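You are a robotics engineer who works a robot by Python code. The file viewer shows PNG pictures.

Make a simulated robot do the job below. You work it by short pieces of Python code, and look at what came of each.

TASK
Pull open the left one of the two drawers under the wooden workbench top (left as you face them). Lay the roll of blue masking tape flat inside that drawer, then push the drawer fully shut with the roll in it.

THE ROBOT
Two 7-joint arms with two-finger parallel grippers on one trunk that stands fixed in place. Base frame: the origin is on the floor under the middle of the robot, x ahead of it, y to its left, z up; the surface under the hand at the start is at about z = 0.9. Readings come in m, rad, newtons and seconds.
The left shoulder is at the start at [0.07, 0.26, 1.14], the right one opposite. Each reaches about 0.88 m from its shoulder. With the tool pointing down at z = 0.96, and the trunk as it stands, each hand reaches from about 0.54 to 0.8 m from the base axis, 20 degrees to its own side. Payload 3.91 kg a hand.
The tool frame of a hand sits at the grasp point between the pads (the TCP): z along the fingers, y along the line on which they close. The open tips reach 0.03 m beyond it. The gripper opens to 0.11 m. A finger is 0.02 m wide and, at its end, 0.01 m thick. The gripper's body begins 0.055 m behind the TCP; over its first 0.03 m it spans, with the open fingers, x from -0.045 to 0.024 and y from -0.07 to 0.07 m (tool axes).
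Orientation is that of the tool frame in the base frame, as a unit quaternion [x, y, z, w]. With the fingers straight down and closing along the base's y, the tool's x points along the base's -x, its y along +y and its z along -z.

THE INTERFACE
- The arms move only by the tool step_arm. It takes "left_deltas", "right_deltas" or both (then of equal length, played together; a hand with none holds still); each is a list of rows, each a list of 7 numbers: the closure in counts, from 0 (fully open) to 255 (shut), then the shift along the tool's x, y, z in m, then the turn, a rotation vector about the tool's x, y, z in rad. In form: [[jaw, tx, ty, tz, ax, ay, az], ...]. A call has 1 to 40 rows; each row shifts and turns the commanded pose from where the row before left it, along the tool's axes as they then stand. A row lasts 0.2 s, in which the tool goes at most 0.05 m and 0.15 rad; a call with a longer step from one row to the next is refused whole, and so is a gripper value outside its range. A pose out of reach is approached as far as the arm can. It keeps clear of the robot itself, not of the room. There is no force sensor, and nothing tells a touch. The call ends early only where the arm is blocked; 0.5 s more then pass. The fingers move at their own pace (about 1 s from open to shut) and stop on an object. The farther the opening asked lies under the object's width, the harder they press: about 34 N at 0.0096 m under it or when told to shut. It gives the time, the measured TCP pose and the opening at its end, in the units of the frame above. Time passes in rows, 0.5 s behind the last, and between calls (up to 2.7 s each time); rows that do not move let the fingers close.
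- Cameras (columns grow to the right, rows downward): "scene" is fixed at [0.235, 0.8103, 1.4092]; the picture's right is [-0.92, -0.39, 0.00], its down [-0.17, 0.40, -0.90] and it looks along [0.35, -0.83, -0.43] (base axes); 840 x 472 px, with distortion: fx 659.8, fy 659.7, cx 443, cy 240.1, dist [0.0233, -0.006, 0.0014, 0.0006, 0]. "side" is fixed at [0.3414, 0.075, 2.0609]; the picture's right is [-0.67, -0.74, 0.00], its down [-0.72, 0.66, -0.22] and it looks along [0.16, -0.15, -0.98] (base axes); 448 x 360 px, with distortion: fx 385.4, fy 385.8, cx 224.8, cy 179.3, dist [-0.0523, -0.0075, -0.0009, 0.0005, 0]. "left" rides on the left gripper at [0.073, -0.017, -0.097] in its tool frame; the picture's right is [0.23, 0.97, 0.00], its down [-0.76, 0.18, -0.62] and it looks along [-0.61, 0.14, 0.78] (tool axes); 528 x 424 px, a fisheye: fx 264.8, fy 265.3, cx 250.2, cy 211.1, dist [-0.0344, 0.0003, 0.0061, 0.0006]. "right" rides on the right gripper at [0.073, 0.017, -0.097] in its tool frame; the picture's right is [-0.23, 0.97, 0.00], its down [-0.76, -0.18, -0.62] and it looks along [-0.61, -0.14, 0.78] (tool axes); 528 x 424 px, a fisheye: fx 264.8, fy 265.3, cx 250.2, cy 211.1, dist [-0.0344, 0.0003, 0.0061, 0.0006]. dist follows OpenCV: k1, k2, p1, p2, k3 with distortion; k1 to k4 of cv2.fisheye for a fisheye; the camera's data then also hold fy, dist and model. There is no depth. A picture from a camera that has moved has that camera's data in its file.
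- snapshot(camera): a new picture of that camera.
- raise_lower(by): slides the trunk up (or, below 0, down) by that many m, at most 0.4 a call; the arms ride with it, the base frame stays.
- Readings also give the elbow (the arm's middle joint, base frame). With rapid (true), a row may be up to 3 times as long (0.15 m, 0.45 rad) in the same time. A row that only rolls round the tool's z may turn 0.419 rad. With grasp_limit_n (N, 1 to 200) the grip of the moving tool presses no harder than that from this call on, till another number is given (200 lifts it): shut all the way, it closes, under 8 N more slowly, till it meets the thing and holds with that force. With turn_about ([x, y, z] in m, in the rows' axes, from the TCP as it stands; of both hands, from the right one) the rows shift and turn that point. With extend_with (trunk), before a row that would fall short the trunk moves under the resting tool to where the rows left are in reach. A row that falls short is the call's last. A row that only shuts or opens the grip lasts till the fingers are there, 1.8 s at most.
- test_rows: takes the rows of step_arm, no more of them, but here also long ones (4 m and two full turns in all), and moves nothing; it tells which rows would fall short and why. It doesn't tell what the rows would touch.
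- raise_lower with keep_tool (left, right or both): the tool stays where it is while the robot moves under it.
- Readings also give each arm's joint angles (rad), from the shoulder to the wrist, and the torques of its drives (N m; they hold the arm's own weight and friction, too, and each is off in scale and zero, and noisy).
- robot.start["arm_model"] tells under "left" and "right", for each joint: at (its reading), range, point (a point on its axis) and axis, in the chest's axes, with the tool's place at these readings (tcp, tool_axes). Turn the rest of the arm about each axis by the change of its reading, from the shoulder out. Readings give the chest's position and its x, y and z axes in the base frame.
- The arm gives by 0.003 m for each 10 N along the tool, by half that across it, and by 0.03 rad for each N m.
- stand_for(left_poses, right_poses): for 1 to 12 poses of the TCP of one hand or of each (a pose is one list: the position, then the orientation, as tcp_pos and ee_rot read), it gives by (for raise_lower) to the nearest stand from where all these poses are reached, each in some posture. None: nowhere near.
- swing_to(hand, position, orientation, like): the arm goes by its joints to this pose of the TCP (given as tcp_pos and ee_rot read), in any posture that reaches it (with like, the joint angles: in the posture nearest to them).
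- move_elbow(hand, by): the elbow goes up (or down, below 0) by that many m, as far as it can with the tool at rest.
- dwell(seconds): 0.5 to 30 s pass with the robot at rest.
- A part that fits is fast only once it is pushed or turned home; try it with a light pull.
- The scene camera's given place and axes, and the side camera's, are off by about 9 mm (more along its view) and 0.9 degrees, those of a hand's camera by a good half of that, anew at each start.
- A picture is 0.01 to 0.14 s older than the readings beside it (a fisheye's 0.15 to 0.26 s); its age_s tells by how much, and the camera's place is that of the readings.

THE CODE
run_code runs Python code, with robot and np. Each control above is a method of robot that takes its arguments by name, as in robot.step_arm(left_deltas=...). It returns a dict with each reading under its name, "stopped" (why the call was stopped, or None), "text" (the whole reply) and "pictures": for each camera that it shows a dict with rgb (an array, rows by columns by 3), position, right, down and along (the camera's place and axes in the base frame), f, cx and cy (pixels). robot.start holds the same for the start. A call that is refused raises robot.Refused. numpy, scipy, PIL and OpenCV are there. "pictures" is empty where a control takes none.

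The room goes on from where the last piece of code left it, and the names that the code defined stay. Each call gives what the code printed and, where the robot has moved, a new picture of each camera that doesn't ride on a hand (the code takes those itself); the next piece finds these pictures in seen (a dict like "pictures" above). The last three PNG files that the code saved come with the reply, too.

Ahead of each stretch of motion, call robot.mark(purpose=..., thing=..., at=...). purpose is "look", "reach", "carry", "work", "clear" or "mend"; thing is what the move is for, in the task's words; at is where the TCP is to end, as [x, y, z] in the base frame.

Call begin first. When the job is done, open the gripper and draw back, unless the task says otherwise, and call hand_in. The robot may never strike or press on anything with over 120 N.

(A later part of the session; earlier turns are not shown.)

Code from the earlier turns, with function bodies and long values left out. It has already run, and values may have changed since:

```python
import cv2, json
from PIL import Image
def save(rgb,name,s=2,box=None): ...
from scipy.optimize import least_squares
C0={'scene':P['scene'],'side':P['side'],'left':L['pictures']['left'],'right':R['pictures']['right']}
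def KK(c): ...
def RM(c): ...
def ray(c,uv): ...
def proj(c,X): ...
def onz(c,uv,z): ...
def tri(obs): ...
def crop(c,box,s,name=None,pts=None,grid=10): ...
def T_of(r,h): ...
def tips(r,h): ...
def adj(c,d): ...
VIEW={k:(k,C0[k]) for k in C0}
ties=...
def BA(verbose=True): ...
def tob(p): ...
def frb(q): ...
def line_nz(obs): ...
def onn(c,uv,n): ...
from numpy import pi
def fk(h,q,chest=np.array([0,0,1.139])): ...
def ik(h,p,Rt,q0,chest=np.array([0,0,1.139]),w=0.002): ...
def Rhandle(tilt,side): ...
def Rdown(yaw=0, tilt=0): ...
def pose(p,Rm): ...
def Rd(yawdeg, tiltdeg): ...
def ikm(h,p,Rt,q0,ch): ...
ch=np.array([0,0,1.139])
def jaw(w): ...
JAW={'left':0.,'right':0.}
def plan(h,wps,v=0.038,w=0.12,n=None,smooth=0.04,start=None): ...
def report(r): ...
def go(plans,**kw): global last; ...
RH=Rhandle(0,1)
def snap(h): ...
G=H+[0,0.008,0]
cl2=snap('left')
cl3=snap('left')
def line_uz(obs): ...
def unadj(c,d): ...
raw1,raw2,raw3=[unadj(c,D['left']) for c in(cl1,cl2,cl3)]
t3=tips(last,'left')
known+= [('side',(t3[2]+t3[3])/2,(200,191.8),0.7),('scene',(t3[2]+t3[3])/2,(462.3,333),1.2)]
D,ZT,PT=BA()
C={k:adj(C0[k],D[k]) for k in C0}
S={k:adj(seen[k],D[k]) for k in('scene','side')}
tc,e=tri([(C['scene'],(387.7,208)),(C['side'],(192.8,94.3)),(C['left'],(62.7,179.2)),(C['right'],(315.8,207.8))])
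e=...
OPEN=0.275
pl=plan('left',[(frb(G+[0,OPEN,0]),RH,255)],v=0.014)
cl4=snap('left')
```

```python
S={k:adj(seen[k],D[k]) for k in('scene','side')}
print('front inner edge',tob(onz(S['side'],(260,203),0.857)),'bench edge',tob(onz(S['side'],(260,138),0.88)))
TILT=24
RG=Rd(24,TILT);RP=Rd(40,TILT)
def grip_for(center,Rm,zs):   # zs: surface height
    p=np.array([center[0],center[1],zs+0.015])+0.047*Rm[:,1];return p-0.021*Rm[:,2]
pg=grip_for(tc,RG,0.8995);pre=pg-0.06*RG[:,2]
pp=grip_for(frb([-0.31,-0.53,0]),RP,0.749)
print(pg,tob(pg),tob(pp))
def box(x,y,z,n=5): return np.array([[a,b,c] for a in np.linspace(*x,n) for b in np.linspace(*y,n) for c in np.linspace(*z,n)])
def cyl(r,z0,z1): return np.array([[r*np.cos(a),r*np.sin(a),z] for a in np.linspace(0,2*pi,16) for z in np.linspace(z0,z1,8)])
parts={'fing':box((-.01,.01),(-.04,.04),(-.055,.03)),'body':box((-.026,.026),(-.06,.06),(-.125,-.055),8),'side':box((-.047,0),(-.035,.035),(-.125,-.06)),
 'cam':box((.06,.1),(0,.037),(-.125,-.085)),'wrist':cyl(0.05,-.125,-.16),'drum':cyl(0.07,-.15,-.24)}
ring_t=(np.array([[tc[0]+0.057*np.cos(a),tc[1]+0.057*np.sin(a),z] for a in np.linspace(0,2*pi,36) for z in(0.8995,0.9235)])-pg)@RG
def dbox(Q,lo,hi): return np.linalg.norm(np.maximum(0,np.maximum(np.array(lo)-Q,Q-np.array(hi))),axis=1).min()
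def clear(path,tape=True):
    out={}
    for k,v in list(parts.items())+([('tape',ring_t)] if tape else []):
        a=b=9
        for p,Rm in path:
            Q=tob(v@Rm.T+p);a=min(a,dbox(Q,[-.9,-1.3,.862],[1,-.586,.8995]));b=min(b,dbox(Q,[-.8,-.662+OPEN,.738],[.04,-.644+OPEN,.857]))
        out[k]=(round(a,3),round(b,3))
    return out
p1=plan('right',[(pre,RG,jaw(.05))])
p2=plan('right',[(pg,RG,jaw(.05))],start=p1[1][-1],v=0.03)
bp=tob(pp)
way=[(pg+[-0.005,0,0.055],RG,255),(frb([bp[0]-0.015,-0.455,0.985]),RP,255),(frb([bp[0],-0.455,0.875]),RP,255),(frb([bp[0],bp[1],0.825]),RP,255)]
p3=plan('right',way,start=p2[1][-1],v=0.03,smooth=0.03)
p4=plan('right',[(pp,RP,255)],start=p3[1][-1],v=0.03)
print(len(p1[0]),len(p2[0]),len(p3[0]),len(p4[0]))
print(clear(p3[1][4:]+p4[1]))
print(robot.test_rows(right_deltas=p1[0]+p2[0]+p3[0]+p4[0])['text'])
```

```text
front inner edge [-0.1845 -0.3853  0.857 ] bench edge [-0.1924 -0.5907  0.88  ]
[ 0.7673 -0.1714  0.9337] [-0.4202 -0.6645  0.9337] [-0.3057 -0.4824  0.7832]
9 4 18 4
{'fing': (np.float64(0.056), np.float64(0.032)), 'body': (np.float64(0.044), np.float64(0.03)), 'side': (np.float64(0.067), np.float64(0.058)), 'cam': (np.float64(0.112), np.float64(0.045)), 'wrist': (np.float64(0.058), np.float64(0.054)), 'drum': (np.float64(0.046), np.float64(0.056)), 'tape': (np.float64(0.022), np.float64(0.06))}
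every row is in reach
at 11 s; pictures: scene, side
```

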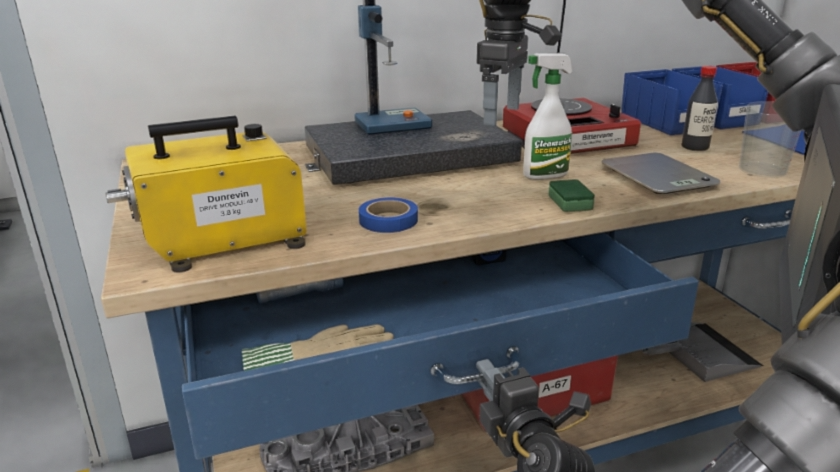

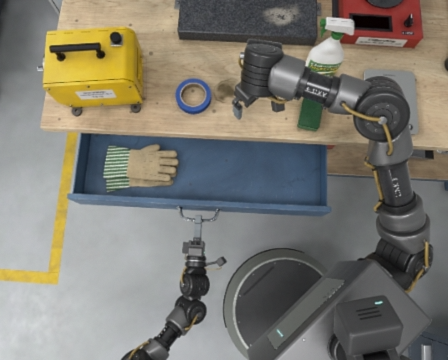

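```python
robot.mark(purpose='reach',thing='roll of blue masking tape',at=list(map(float,pg)))
r=go({'right':p1})
rawr1=robot.snapshot(camera='right')['pictures']['right'];cr1=adj(rawr1,D['right'])
def circ(c,r,z): return np.array([[c[0]+r*np.cos(a),c[1]+r*np.sin(a),z] for a in np.linspace(0,2*pi,36,endpoint=False)])
crop(cr1,(40,30,400,290),4,'a.png',proj(cr1,np.r_[circ(tc,0.0565,0.9235),circ(tc,0.041,0.9235),[PT['A'],PT['B'],PT['C']],tips(r,'right')]),grid=20)
q=np.array(r['right_joint angles'])
for p,Rm in (p2[1]+p3[1]+p4[1])[::3]:
    q,e,m=ikm('right',p,Rm,q,ch);pts=fk('right',q)[2];print(tob(p),round(m,2),tob(pts[3]),tob(pts[4]))
```

```text
stopped None t 13.5
left bench [-0.3778 -0.3162  0.7975] err [ 0.0012 -0.0012 -0.0005] rot err [-0.0032 -0.0009 -0.0002] grip 0.0109 q [0.698, 0.606, -1.737, 1.888, 0.757, -0.208, 2.244] tau [8.73, 1.6, 6.52, 7.19, 0.78, 0.38, -0.2] elbow [-0.5183  0.1222  0.8843]
right bench [-0.3982 -0.6546  0.9892] err [-0.0007  0.0011  0.0007] rot err [-0.0073  0.0056 -0.0016] grip 0.0502 q [1.944, 0.234, -2.178, 1.051, -0.881, 0.386, 2.128] tau [26.21, 0.29, 4.08, -4.74, 0.83, 0.23, 0.1] elbow [-0.0696 -0.5267  1.2596]
chest [-0.0002, 0.0006, 1.1388]
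[-0.4012 -0.6571  0.9794] 0.38 [-0.0754 -0.5285  1.2512] [-0.2977 -0.5912  1.2127]
[-0.4202 -0.6645  0.9337] 0.35 [-0.1013 -0.5206  1.214 ] [-0.3174 -0.5972  1.1665]
[-0.4134 -0.6533  0.9807] 0.37 [-0.088  -0.5202  1.2486] [-0.3099 -0.5858  1.213 ]
[-0.3805 -0.5834  0.9873] 0.45 [-0.0422 -0.5384  1.2787] [-0.2702 -0.5391  1.2253]
[-0.3448 -0.5068  0.9859] 0.53 [-0.0169 -0.5467  1.2899] [-0.2337 -0.4836  1.2279]
[-0.3171 -0.4553  0.9577] 0.54 [-0.0158 -0.5508  1.2821] [-0.2104 -0.4475  1.2028]
[-0.3068 -0.4592  0.8753] 0.47 [-0.0255 -0.5662  1.2251] [-0.2081 -0.4614  1.1227]
[-0.3057 -0.4824  0.825 ] 0.42 [-0.0226 -0.5751  1.1869] [-0.2071 -0.4881  1.072 ]
[-0.3057 -0.4824  0.7902] 0.4 [-0.0281 -0.5752  1.1608] [-0.2081 -0.4911  1.0368]
at 14 s; pictures: scene, side, a.png
```

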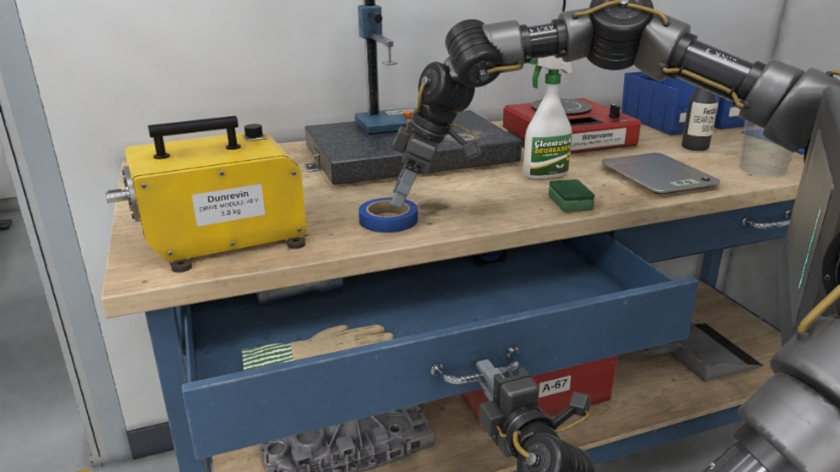

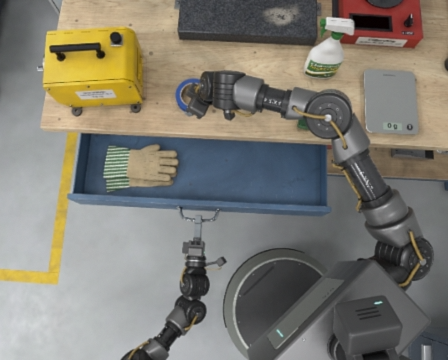

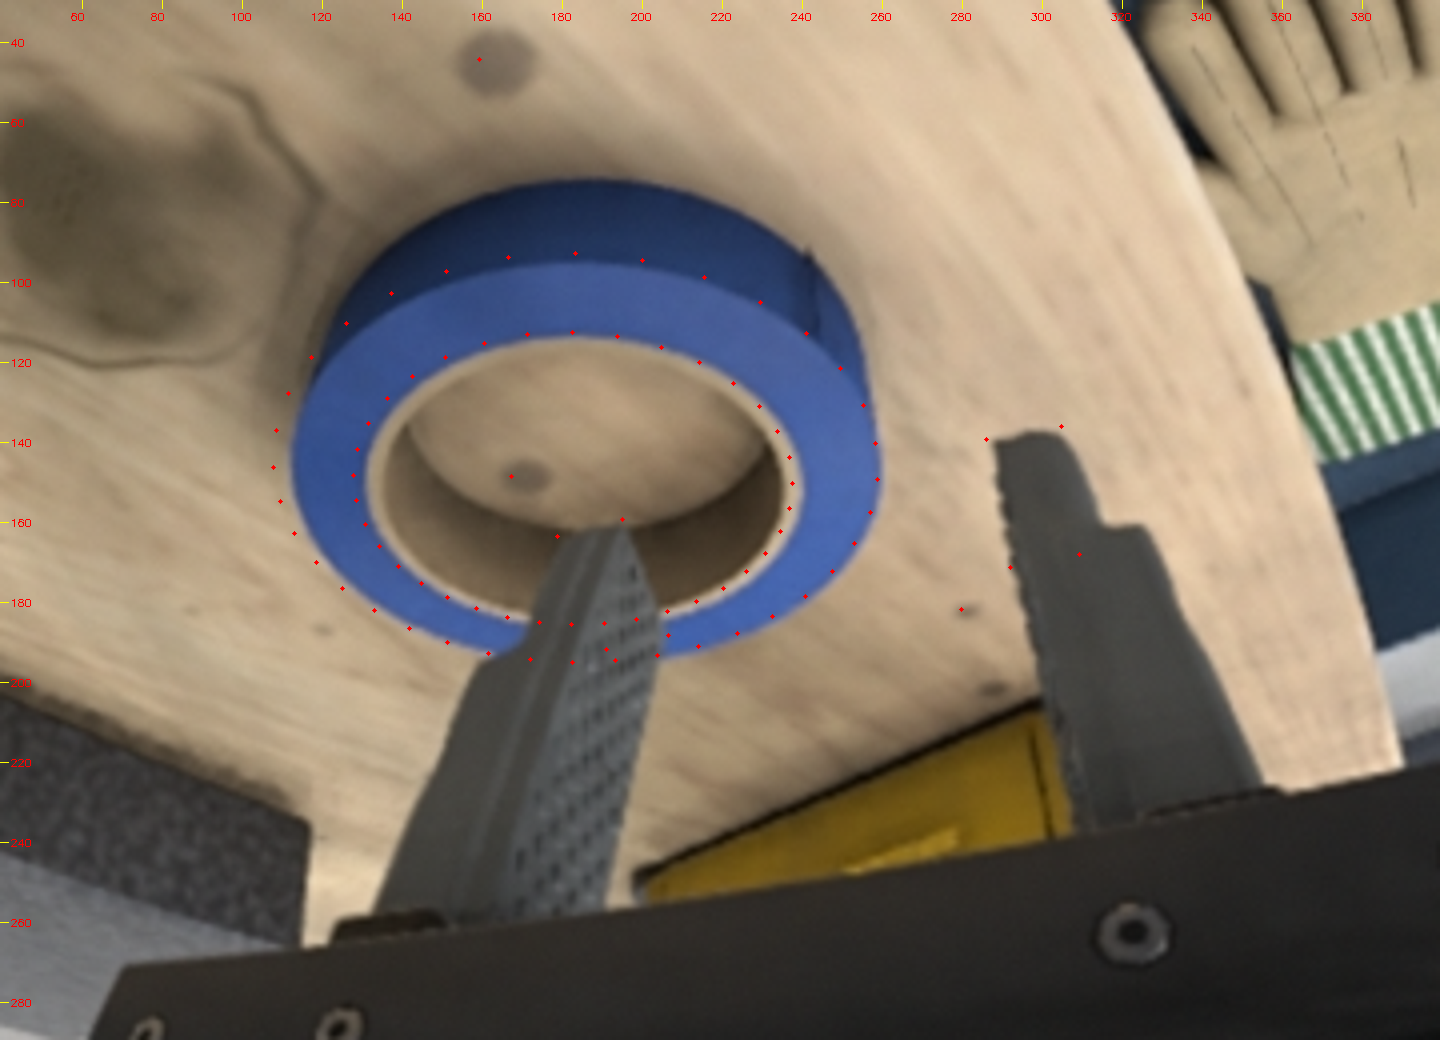

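```python
VIEW['r1']=('right',rawr1)
ties['A'][1]['r1']=(164,45);ties['B'][1]['r1']=(171.3,148.7);ties['C'][1]['r1']=(280.7,182)
t4=tips(last,'right')
known+=[('r1',t4[1],(196,160.5),1),('r1',t4[5],(288.3,139.3),1)]
D,ZT,PT=BA()
cr1=adj(rawr1,D['right']);cr0=adj(C0['right'],D['right'])
o1=[(112.3,146),(185,94.7),(260,146),(140,104.8),(230,104.7),(140,184.3),(230,185.7)]
i1=[(131,150),(185,113.3),(240.3,150),(150,177.8),(220,177)]
o0=[(281,211),(350.2,203),(321,178.5),(311,235)];i0=[(290.5,211),(341.7,204),(320,186.5),(312,229.2)]
def rr(x):
    r=[]
    for c,o,i in((cr1,o1,i1),(cr0,o0,i0)):
        r+=[np.linalg.norm(onz(c,uv,x[2])[:2]-x[:2])-x[3] for uv in o]+[np.linalg.norm(onz(c,uv,x[2])[:2]-x[:2])-x[4] for uv in i]
    return np.array(r)
s=least_squares(rr,[*tc,0.056,0.041]);print(s.x,s.fun)
```

```text
A right [1.5847 0.465 ]
B right [1.3959 0.0602]
yi left [ 0.4598 -1.5585]
s1 l3 [ 1.2183 -0.6124]
pr l1 [-1.5049 -0.0215]
known left [-0.0568  1.0051]
known right [1.8724 0.4654]
known right [ 1.0775 -0.8885]
known right [-0.4408  1.1826]
known scene [1.5463 0.3388]
known scene [1.2647 1.1373]
known r1 [ 0.1412 -1.0507]
known r1 [-1.6393  0.4626]
68.41456071869197 [[ 0.0027 -0.0009  0.009   0.0028 -0.0085 -0.0078]
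 [ 0.0081  0.0018  0.0101 -0.0027 -0.0003 -0.0037]
 [ 0.0033  0.0002 -0.0082  0.0034  0.0021  0.0055]
 [ 0.0026  0.0035  0.0033 -0.0117 -0.0045  0.0027]] top 0.899725540883202
[ 0.7962 -0.2098  0.9217  0.0563  0.0416] [-0.0008 -0.0001  0.0004 -0.0002  0.0008  0.0003  0.0009 -0.0009 -0.0005  0.0005  0.0006 -0.0007  0.0004 -0.0012  0.0002 -0.0005  0.0002 -0.0009  0.001
  0.0008]
at 14 s; pictures: none, as the robot has not moved
```

```python
tc=np.array([0.7962,-0.2098,0.923]);pg=grip_for(tc,RG,0.8997)
robot.mark(purpose='reach',thing='roll of blue masking tape',at=list(map(float,pg)))
p2=plan('right',[(pg,RG,jaw(.04))],v=0.02)
p2[0].append([255,0,0,0,0,0,0])
r=go({'right':p2});rg=r
cr2=snap('right');crop(cr2,(0,30,400,300),3,'a.png',proj(cr2,np.r_[circ(tc,0.0565,0.923),circ(tc,0.041,0.923)]),grid=20);
```

```text
stopped None t 15.7
left bench [-0.3778 -0.3162  0.7975] err [ 0.0012 -0.0012 -0.0005] rot err [-0.0026  0.0004  0.0011] grip 0.0109 q [0.698, 0.607, -1.737, 1.888, 0.759, -0.208, 2.244] tau [8.69, 1.91, 6.43, 7.68, 0.73, 0.49, -0.17] elbow [-0.5183  0.1222  0.8843]
right bench [-0.4215 -0.6644  0.9346] err [0.0008 0.0007 0.0007] rot err [-0.005   0.004  -0.0021] grip 0.0193 q [1.813, 0.152, -2.203, 0.862, -0.829, 0.4, 2.075] tau [28.33, -0.43, 3.71, -4.69, 0.86, 0.21, -0.13] elbow [-0.1056 -0.5195  1.2135]
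chest [-0.0001, 0.0005, 1.1388]
at 16 s; pictures: scene, side, a.png
```

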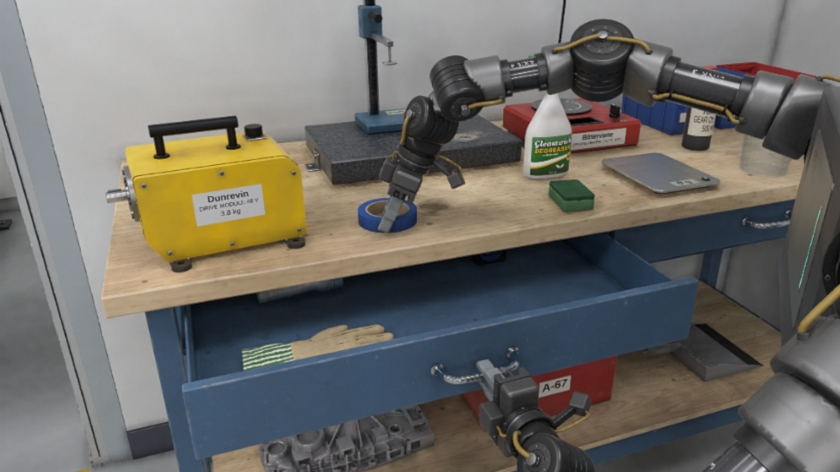

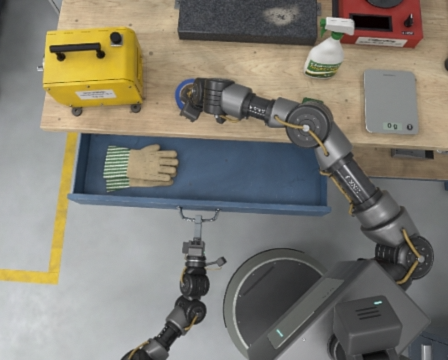

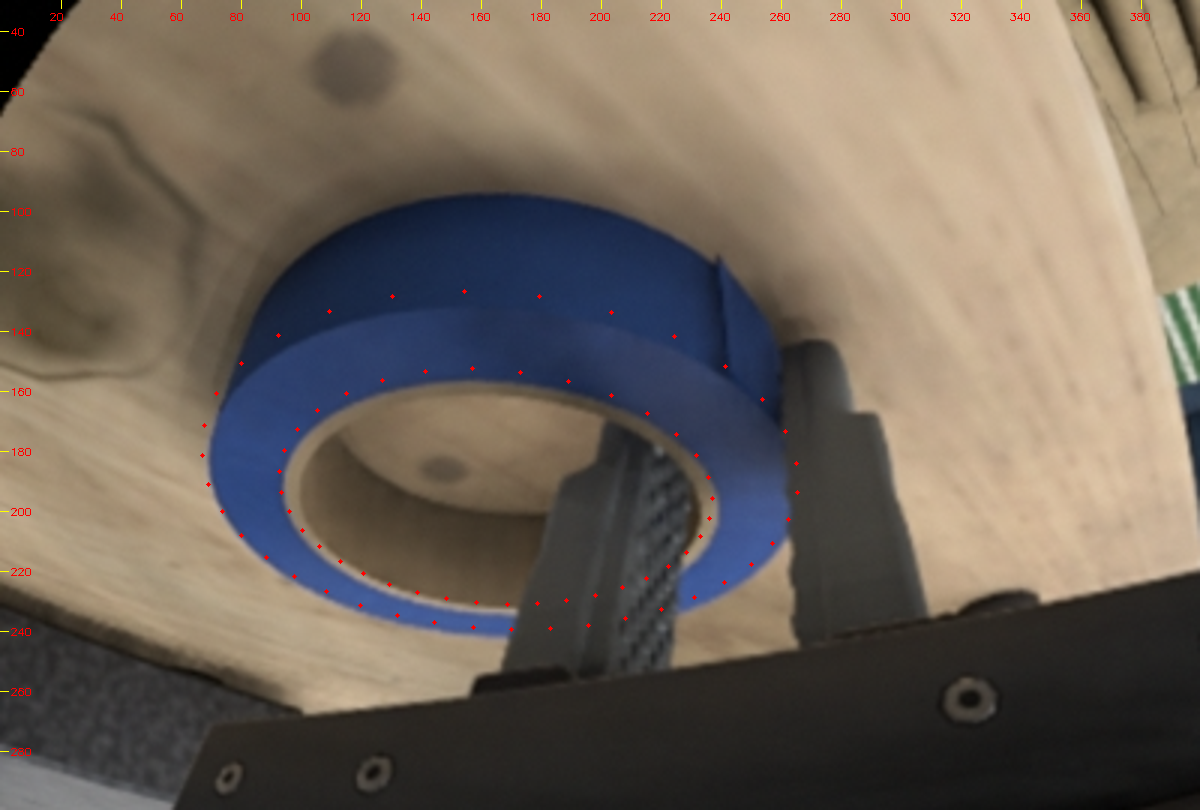

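```python
pp=grip_for(frb([-0.31,-0.53,0]),RP,0.7495);bp=tob(pp)
way=[(pg+[-0.005,0,0.058],RG,255),(frb([bp[0]-0.015,-0.452,0.99]),RP,255),(frb([bp[0],-0.455,0.875]),RP,255),(frb([bp[0],bp[1],0.825]),RP,255)]
JAW['right']=255
p3=plan('right',way,v=0.028,smooth=0.03);print(clear(p3[1][4:]))
robot.mark(purpose='carry',thing='roll of blue masking tape',at=list(map(float,pp)))
r=go({'right':p3})
rawr3=robot.snapshot(camera='right')['pictures']['right'];cr3=adj(rawr3,D['right']);crop(cr3,(0,0,528,424),2,'a.png',grid=40);
```

```text
{'fing': (np.float64(0.06), np.float64(0.03)), 'body': (np.float64(0.044), np.float64(0.031)), 'side': (np.float64(0.067), np.float64(0.062)), 'cam': (np.float64(0.112), np.float64(0.045)), 'wrist': (np.float64(0.07), np.float64(0.086)), 'drum': (np.float64(0.07), np.float64(0.093)), 'tape': (np.float64(0.022), np.float64(0.059))}
stopped None t 19.9
left bench [-0.3778 -0.3161  0.7975] err [ 0.0012 -0.0011 -0.0005] rot err [-0.0018  0.0022 -0.0008] grip 0.0109 q [0.698, 0.607, -1.737, 1.887, 0.757, -0.202, 2.246] tau [8.69, 0.89, 6.57, 6.91, 0.78, 0.41, -0.13] elbow [-0.5173  0.1211  0.8845]
right bench [-0.3061 -0.4812  0.8269] err [-0.0004  0.0013  0.0019] rot err [0.     0.0027 0.0036] grip 0.0193 q [1.738, 0.429, -2.101, 1.859, -0.763, -0.243, 2.231] tau [22.72, -0.04, 6.22, -0.79, 0.66, 0.0, -0.06] elbow [-0.0206 -0.5785  1.1796]
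chest [-0.0001, 0.0004, 1.139]
at 20 s; pictures: scene, side, a.png
```

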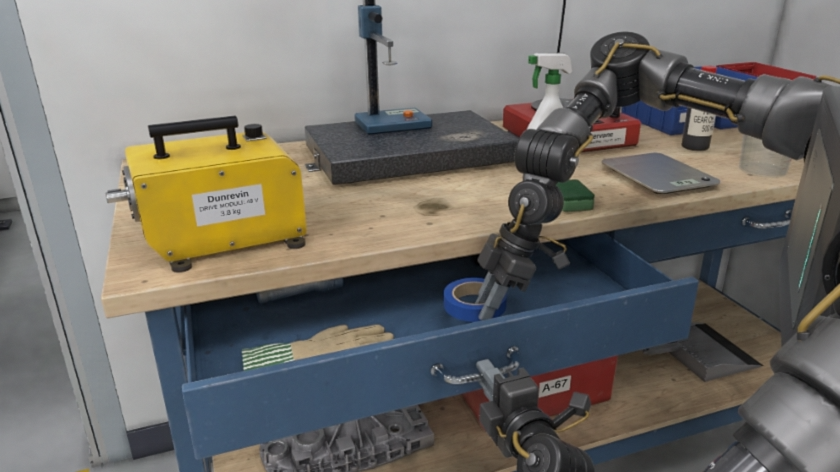

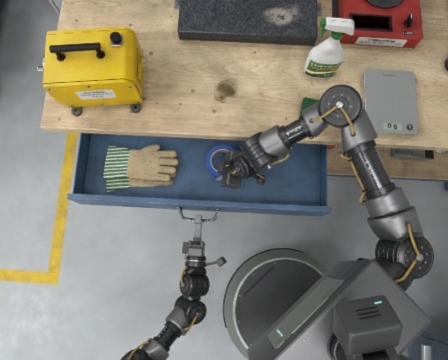

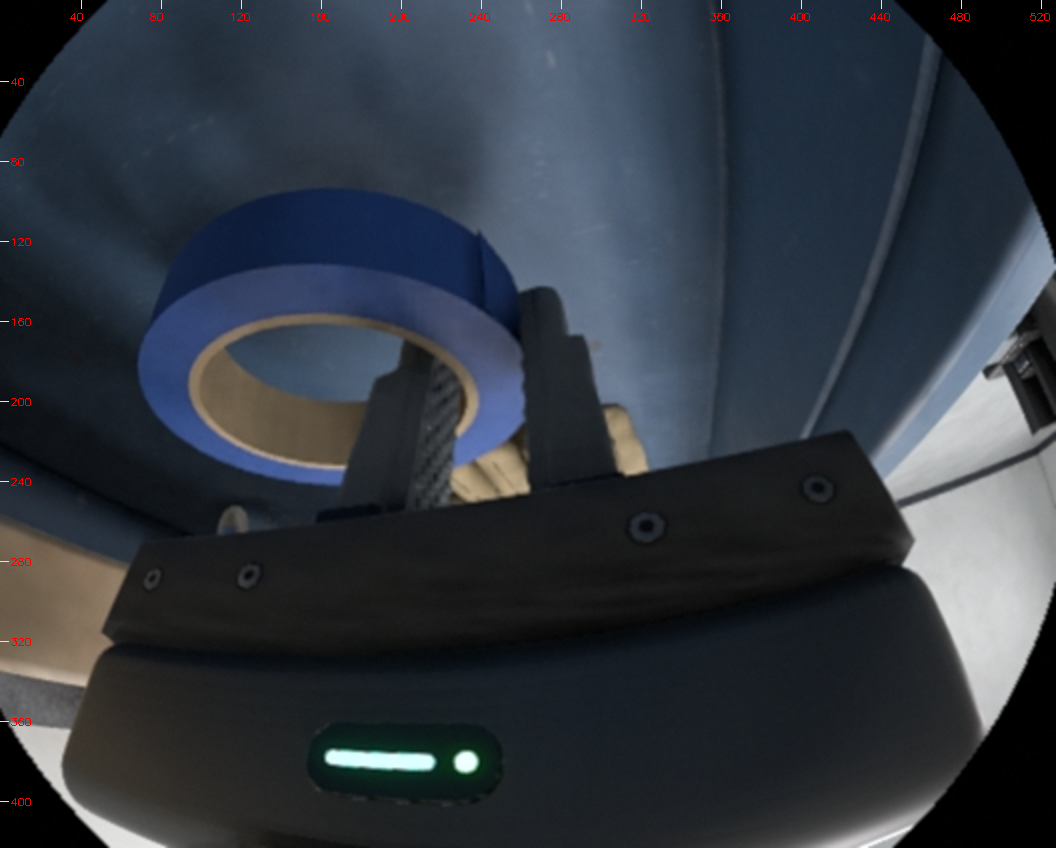

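```python
S={k:adj(seen[k],D[k]) for k in('scene','side')}
im=crop(S['side'],(150,130,290,215),9);Image.fromarray(np.clip((im.astype(float)-30)*2,0,255).astype('uint8')).save('a.png')
im=crop(cr3,(230,0,430,240),5,'b.png')
for z in(0.74,0.745,0.75,0.755,0.76): print(z,tob(onz(cr3,(297,172.5),z)),[tob(onz(cr3,uv,z))[1].round(4) for uv in[(357,20),(361,100),(357,190)]])
print('inner wall top',[tob(onz(cr3,uv,0.835))[1].round(4) for uv in[(461,50),(440,130),(410,200)]])
```

```text
0.74 [-0.4275 -0.4609  0.74  ] [np.float64(-0.3949), np.float64(-0.3948), np.float64(-0.3943)]
0.745 [-0.4201 -0.4607  0.745 ] [np.float64(-0.3969), np.float64(-0.3968), np.float64(-0.3963)]
0.75 [-0.4127 -0.4605  0.75  ] [np.float64(-0.3989), np.float64(-0.3988), np.float64(-0.3983)]
0.755 [-0.4053 -0.4603  0.755 ] [np.float64(-0.4009), np.float64(-0.4008), np.float64(-0.4003)]
0.76 [-0.3979 -0.4601  0.76  ] [np.float64(-0.4028), np.float64(-0.4028), np.float64(-0.4023)]
inner wall top [np.float64(-0.3988), np.float64(-0.398), np.float64(-0.3985)]
at 20 s; pictures: a.png, b.png
```

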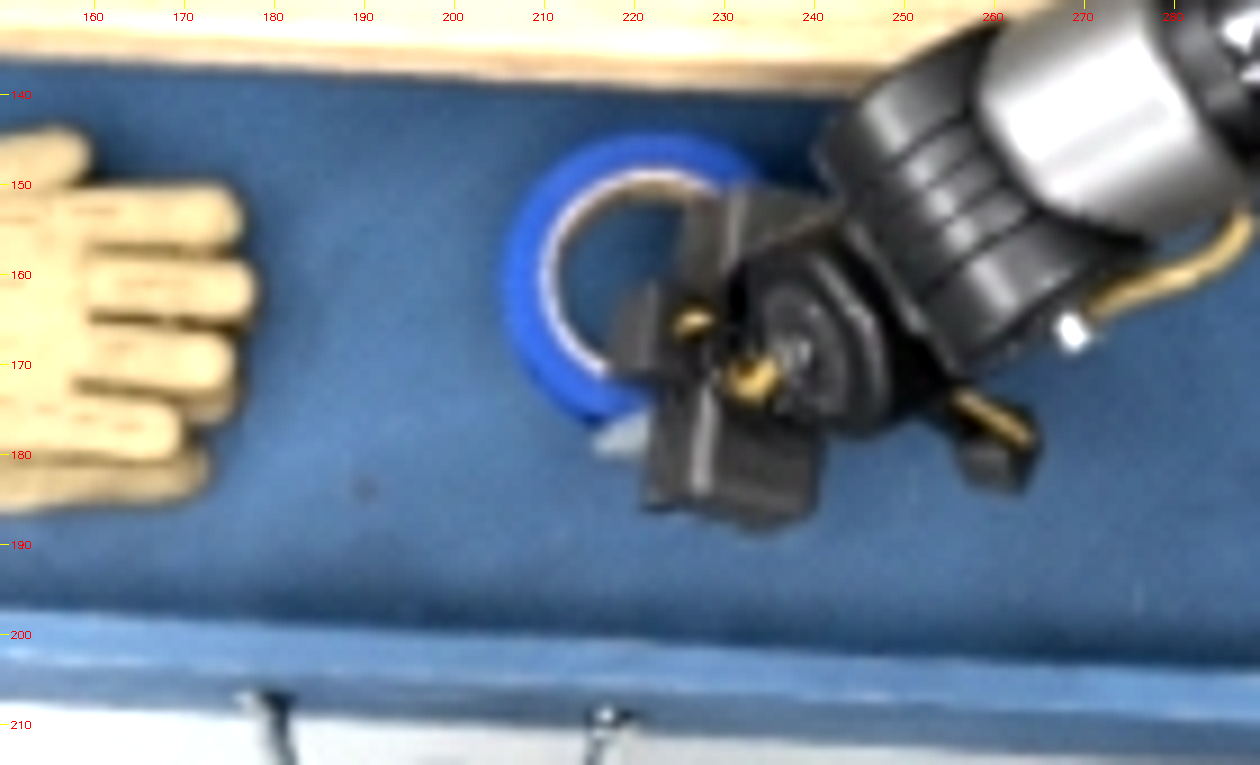

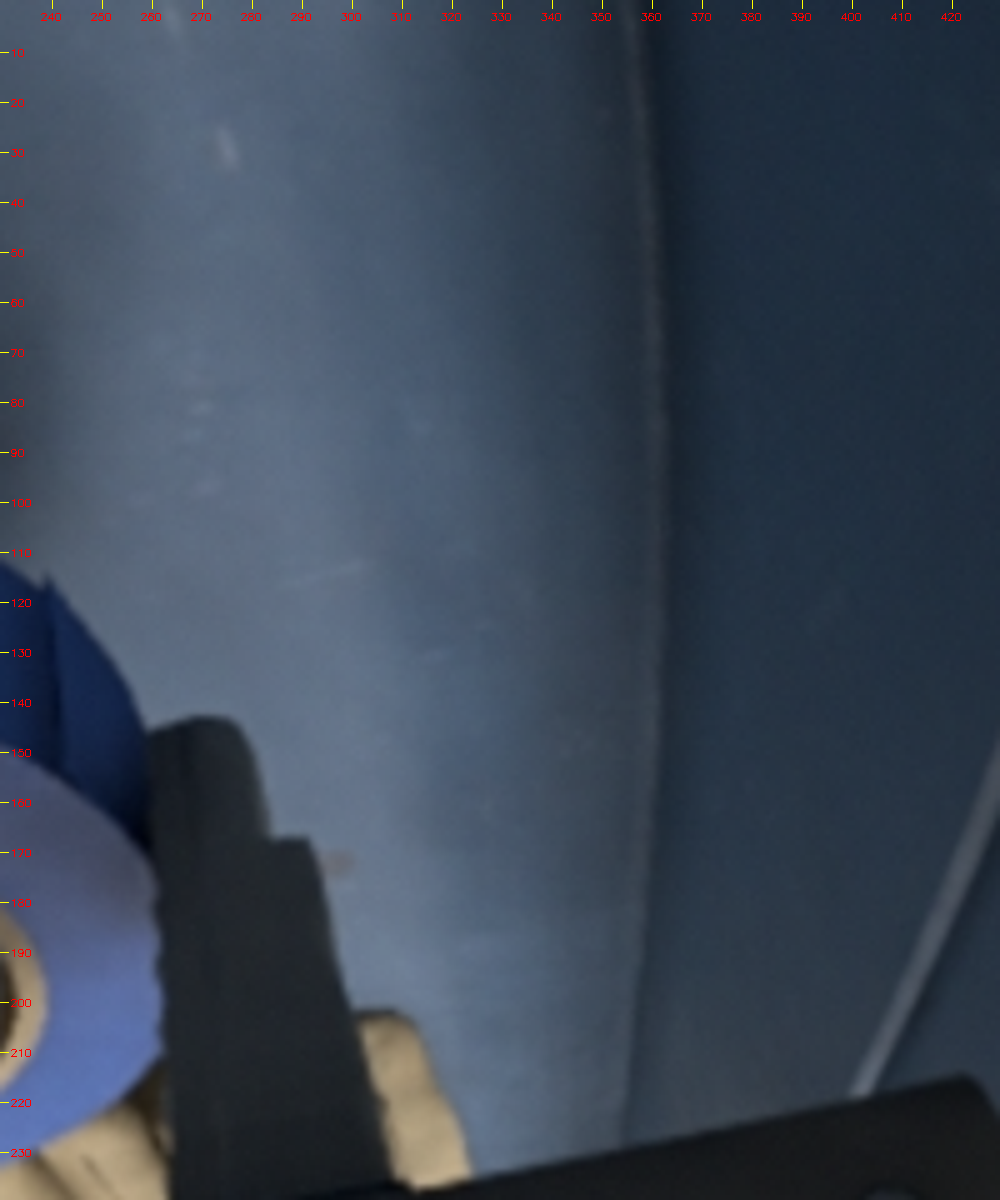

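```python
X,e=tri([(S['side'],(190,183.7)),(cr3,(296,172.3))]);print(tob(X),e)
ZF=float(np.clip(X[2],0.746,0.754))
pp[2]=ZF+(rg['right_tcp_pos'][2]-0.8997)-0.001;print(tob(pp))
robot.mark(purpose='carry',thing='roll of blue masking tape',at=list(map(float,pp)))
p4=plan('right',[(pp,RP,255)],v=0.014)
r=go({'right':p4})
rawr4=robot.snapshot(camera='right')['pictures']['right'];cr4=adj(rawr4,D['right']);crop(cr4,(0,0,528,424),2,'a.png',grid=40);
```

```text
[-0.4195 -0.4602  0.7445] [0.0014, 0.0014]
[-0.3057 -0.4824  0.7799]
stopped None t 21.6
left bench [-0.3778 -0.316   0.7975] err [ 0.0012 -0.001  -0.0005] rot err [-0.0005 -0.0009 -0.0013] grip 0.0109 q [0.698, 0.606, -1.742, 1.883, 0.763, -0.202, 2.248] tau [8.91, 1.19, 6.6, 6.98, 0.61, 0.6, -0.17] elbow [-0.5157  0.123   0.8815]
right bench [-0.3068 -0.4799  0.7813] err [-0.0012  0.0025  0.0014] rot err [0.     0.0027 0.0036] grip 0.0193 q [1.639, 0.412, -2.131, 1.794, -0.695, -0.297, 2.166] tau [22.9, -0.94, 6.02, -1.14, 1.01, -0.05, -0.2] elbow [-0.027  -0.5754  1.1509]
chest [-0.0002, -0.0004, 1.1399]
at 22 s; pictures: scene, side, a.png
```

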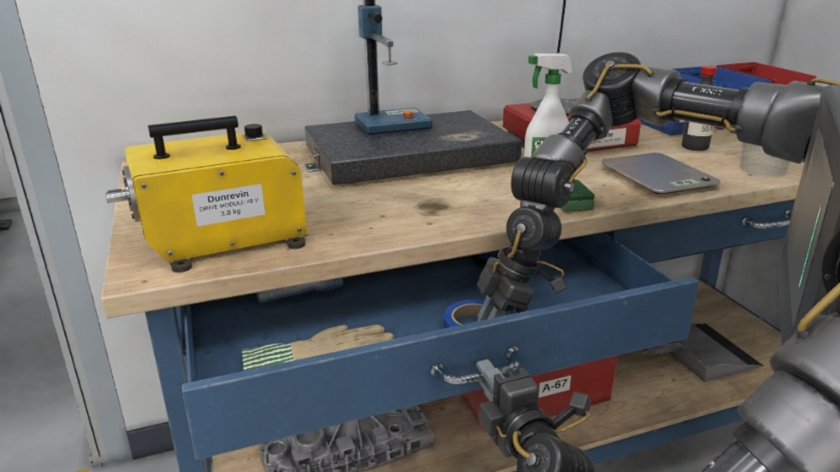

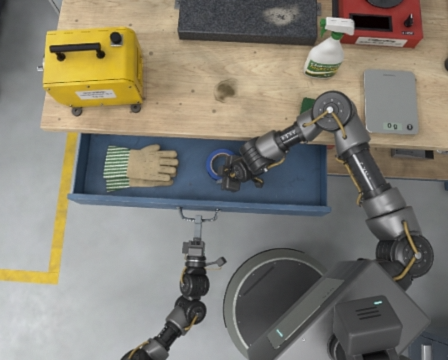

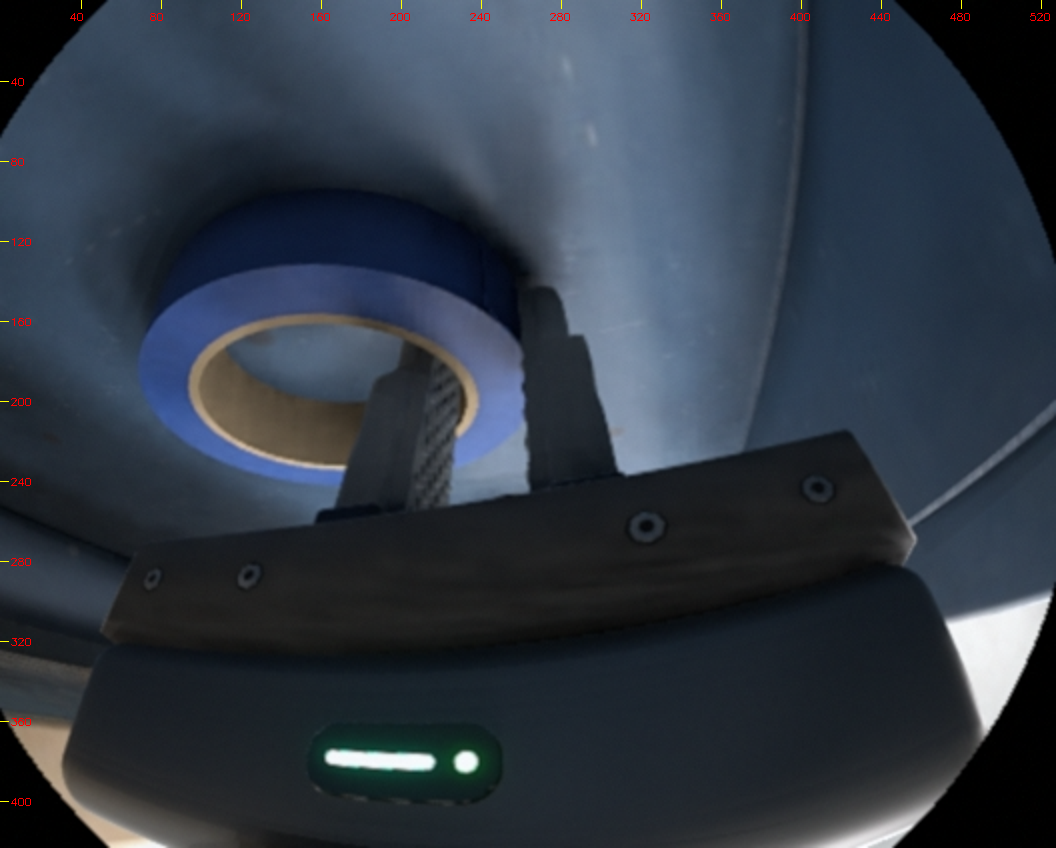

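```python
def enh(c):
    g=cv2.cvtColor(c['rgb'],cv2.COLOR_RGB2GRAY).astype(np.float32);return cv2.GaussianBlur(g,(0,0),0.8)-cv2.GaussianBlur(g,(0,0),5)
g3,g4=enh(cr3),enh(cr4)
for nm,uv,hw in(('white',(275,29),9),('scratch',(296,114),12),('left',(95,64),14),('dots',(270,88),12)):
    X0=onz(cr3,uv,0.745);best=[]
    us,vs=np.meshgrid(np.arange(-hw,hw+1)+uv[0],np.arange(-hw,hw+1)+uv[1]);rs=[ray(cr3,p) for p in zip(us.ravel(),vs.ravel())]
    o=rs[0][0];ds=np.array([x[1] for x in rs]);a=g3[vs,us].ravel()
    for z in np.arange(0.73,0.76,0.0005):
        pp4=proj(cr4,o+ds*((z-o[2])/ds[:,2])[:,None])
        for du in np.arange(-4,4.1,.5):
            b=cv2.remap(g4,(pp4[:,0]+du).astype(np.float32)[None],pp4[:,1].astype(np.float32)[None],cv2.INTER_LINEAR).ravel()
            best.append((np.corrcoef(a,b)[0,1],z,du))
    print(nm,np.round(max(best),4))
print(tri([(cr3,(297,172.3)),(cr4,(308,214.5))]),tri([(cr3,(275,29)),(cr4,(295.5,67))]))
print('seam',line_nz([(cr3,(361,100)),(cr4,(392,130))]))
```

```text
white [ 0.0462  0.7515 -4.    ]
scratch [0.2127 0.743  4.    ]
left [0.6275 0.7375 2.    ]
dots [0.2436 0.743  4.    ]
(array([ 0.6214, -0.0263,  0.7448]), [0.0019, 0.0019]) (array([ 0.5057, -0.1231,  0.7482]), [0.0017, 0.0017])
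seam (array([-0.4062,  0.7687]), array([-0., -0.]))
at 22 s; pictures: none, as the robot has not moved
```

```python
pp[2]-=0.0035
robot.mark(purpose='carry',thing='roll of blue masking tape',at=list(map(float,pp)))
p4=plan('right',[(pp,RP,255)],n=1)
r=go({'right':p4})
rawr5=robot.snapshot(camera='right')['pictures']['right'];cr5=adj(rawr5,D['right'])
Image.fromarray(np.vstack([crop(cr4,(40,20,420,260),3,grid=40),crop(cr5,(40,20,420,260),3,grid=40)])).save('a.png')
```

```text
stopped None t 22.0
left bench [-0.3778 -0.316   0.7975] err [ 0.0012 -0.001  -0.0005] rot err [-0.0005 -0.0009 -0.0013] grip 0.0109 q [0.698, 0.604, -1.742, 1.88, 0.763, -0.201, 2.25] tau [8.95, 0.9, 6.54, 7.75, 0.7, 0.71, -0.16] elbow [-0.5157  0.123   0.8815]
right bench [-0.307  -0.4798  0.7812] err [-0.0014  0.0026  0.0048] rot err [0.0015 0.0035 0.0013] grip 0.0193 q [1.637, 0.41, -2.129, 1.791, -0.695, -0.297, 2.164] tau [18.73, -0.58, 3.8, -0.9, 0.38, 0.21, -0.06] elbow [-0.0281 -0.5769  1.1446]
chest [0.0004, -0.0007, 1.1394]
at 22 s; pictures: scene, side, a.png
```

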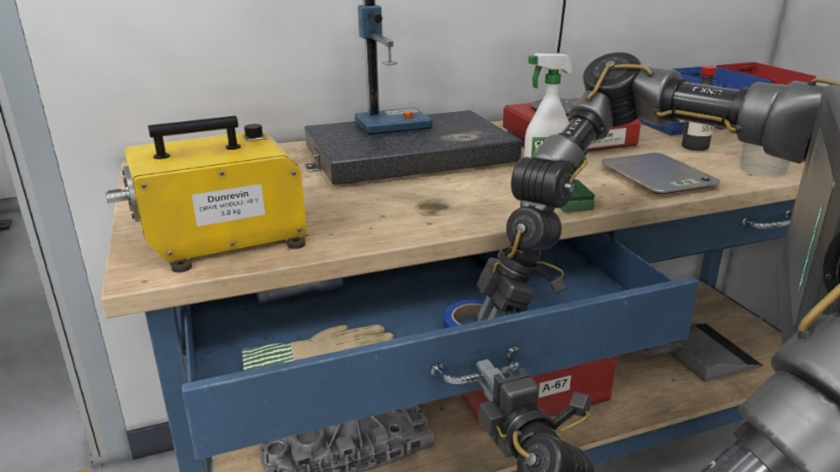

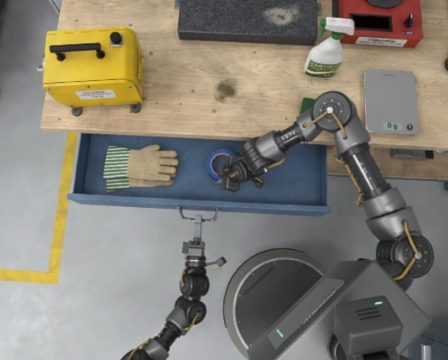

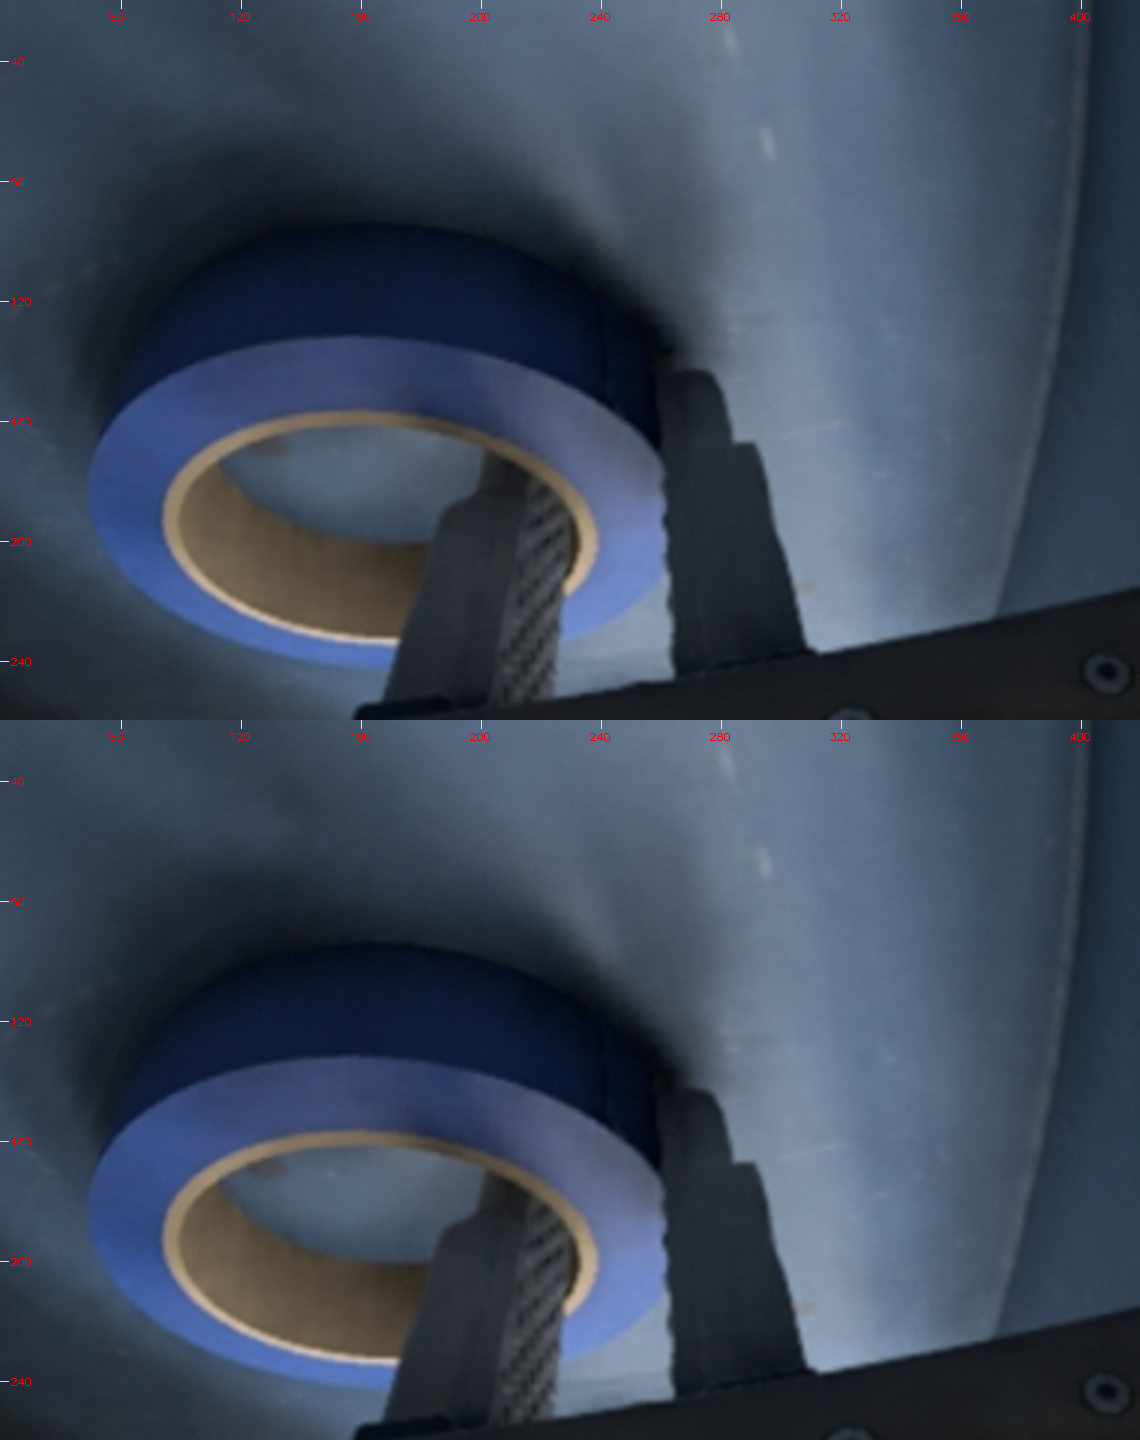

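```python
up=frb([-0.245,-0.48,1.02])
JAW['right']=jaw(0.046)
p5=plan('right',[(pp+[0,0,0.004]-0.05*RP[:,2],RP,jaw(0.046)),(up,RP,jaw(0.046))],v=0.036,smooth=0.02)
p5[0].insert(0,[jaw(0.046),0,0,0,0,0,0])
print(clear(p5[1],False));t=robot.test_rows(right_deltas=p5[0])['text'];print(t)
if t.startswith('every'):
    robot.mark(purpose='clear',thing='roll of blue masking tape',at=list(map(float,up)))
    r=go({'right':p5})
    cr6=snap('right');crop(cr6,(0,0,528,424),2,'a.png',grid=40)
```

```text
{'fing': (np.float64(0.064), np.float64(0.052)), 'body': (np.float64(0.045), np.float64(0.03)), 'side': (np.float64(0.067), np.float64(0.057)), 'cam': (np.float64(0.113), np.float64(0.046)), 'wrist': (np.float64(0.059), np.float64(0.057)), 'drum': (np.float64(0.048), np.float64(0.059))}
every row is in reach
stopped None t 24.8
left bench [-0.3778 -0.316   0.7975] err [ 0.0012 -0.001  -0.0005] rot err [0.     0.0004 0.    ] grip 0.0109 q [0.698, 0.606, -1.742, 1.881, 0.763, -0.197, 2.25] tau [8.65, 1.37, 6.58, 7.89, 0.89, 0.68, -0.24] elbow [-0.5157  0.123   0.8815]
right bench [-0.2459 -0.4791  1.0214] err [-0.0009  0.0009  0.0014] rot err [-0.0063 -0.0019  0.0068] grip 0.0461 q [2.185, 0.595, -2.004, 2.121, -0.951, 0.089, 2.428] tau [18.07, -2.93, 5.39, -4.71, 0.54, 0.12, -0.12] elbow [ 0.0755 -0.5626  1.3203]
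chest [-0.0001, -0.0001, 1.1401]
at 25 s; pictures: scene, side, a.png
```

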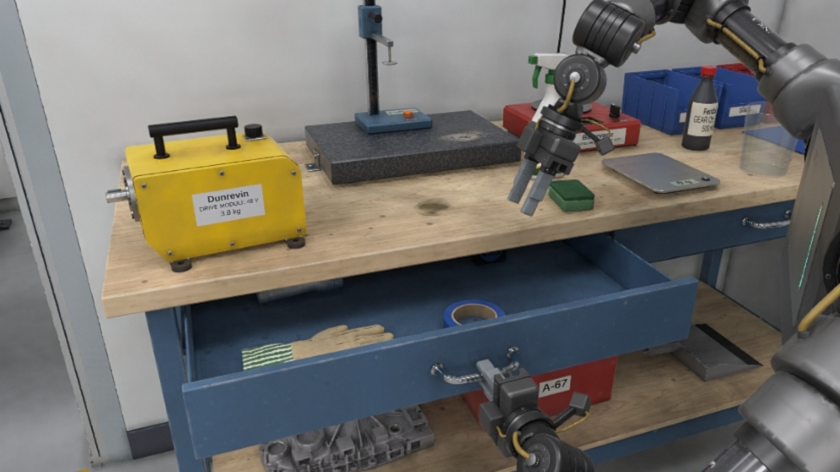

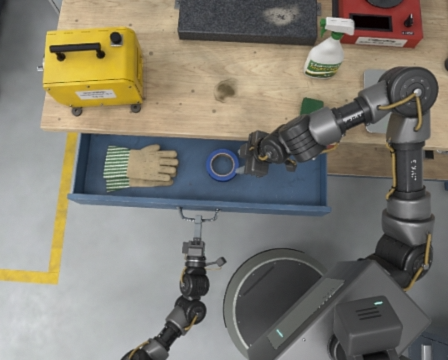

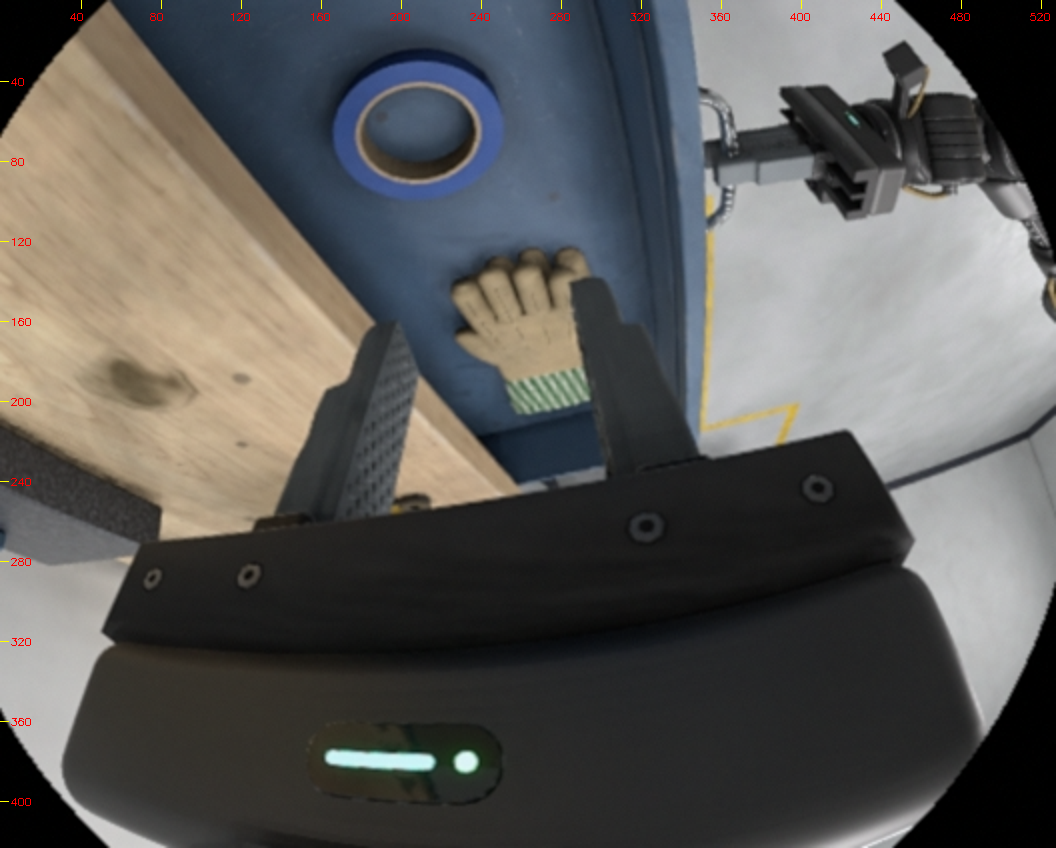

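```python
end=frb(G+[0,-0.003,0])
pa=plan('left',[(frb(G+[0,0.008,0]),RH,255)],v=0.02)
pb=plan('left',[(end,RH,255)],start=pa[1][-1],n=3)
pl=(pa[0]+pb[0],pa[1]+pb[1])
robot.mark(purpose='work',thing='left drawer',at=list(map(float,end)))
r=go({'left':pl})
cl5=snap('left')
Image.fromarray(np.hstack([crop(cl2,(100,0,420,280),2,grid=40),crop(cl5,(100,0,420,280),2,grid=40)])).save('a.png')
```

```text
stopped None t 28.9
left bench [-0.3772 -0.5895  0.798 ] err [0.0018 0.0035 0.    ] rot err [ 0.0026  0.0067 -0.0011] grip 0.0109 q [0.883, -0.077, -1.539, 0.817, 0.442, 0.033, 2.608] tau [16.35, -5.58, 8.44, 4.8, 1.57, -0.2, -0.23] elbow [-0.3961 -0.1152  0.9024]
right bench [-0.2452 -0.4774  1.0216] err [-0.0002  0.0026  0.0016] rot err [-0.0054 -0.0014  0.0021] grip 0.0461 q [2.183, 0.595, -2.002, 2.119, -0.951, 0.089, 2.426] tau [18.08, -2.35, 5.76, -3.1, 0.56, 0.06, 0.01] elbow [ 0.0787 -0.5642  1.3192]
chest [-0.0012, 0.0011, 1.1401]
at 29 s; pictures: scene, side, a.png
```

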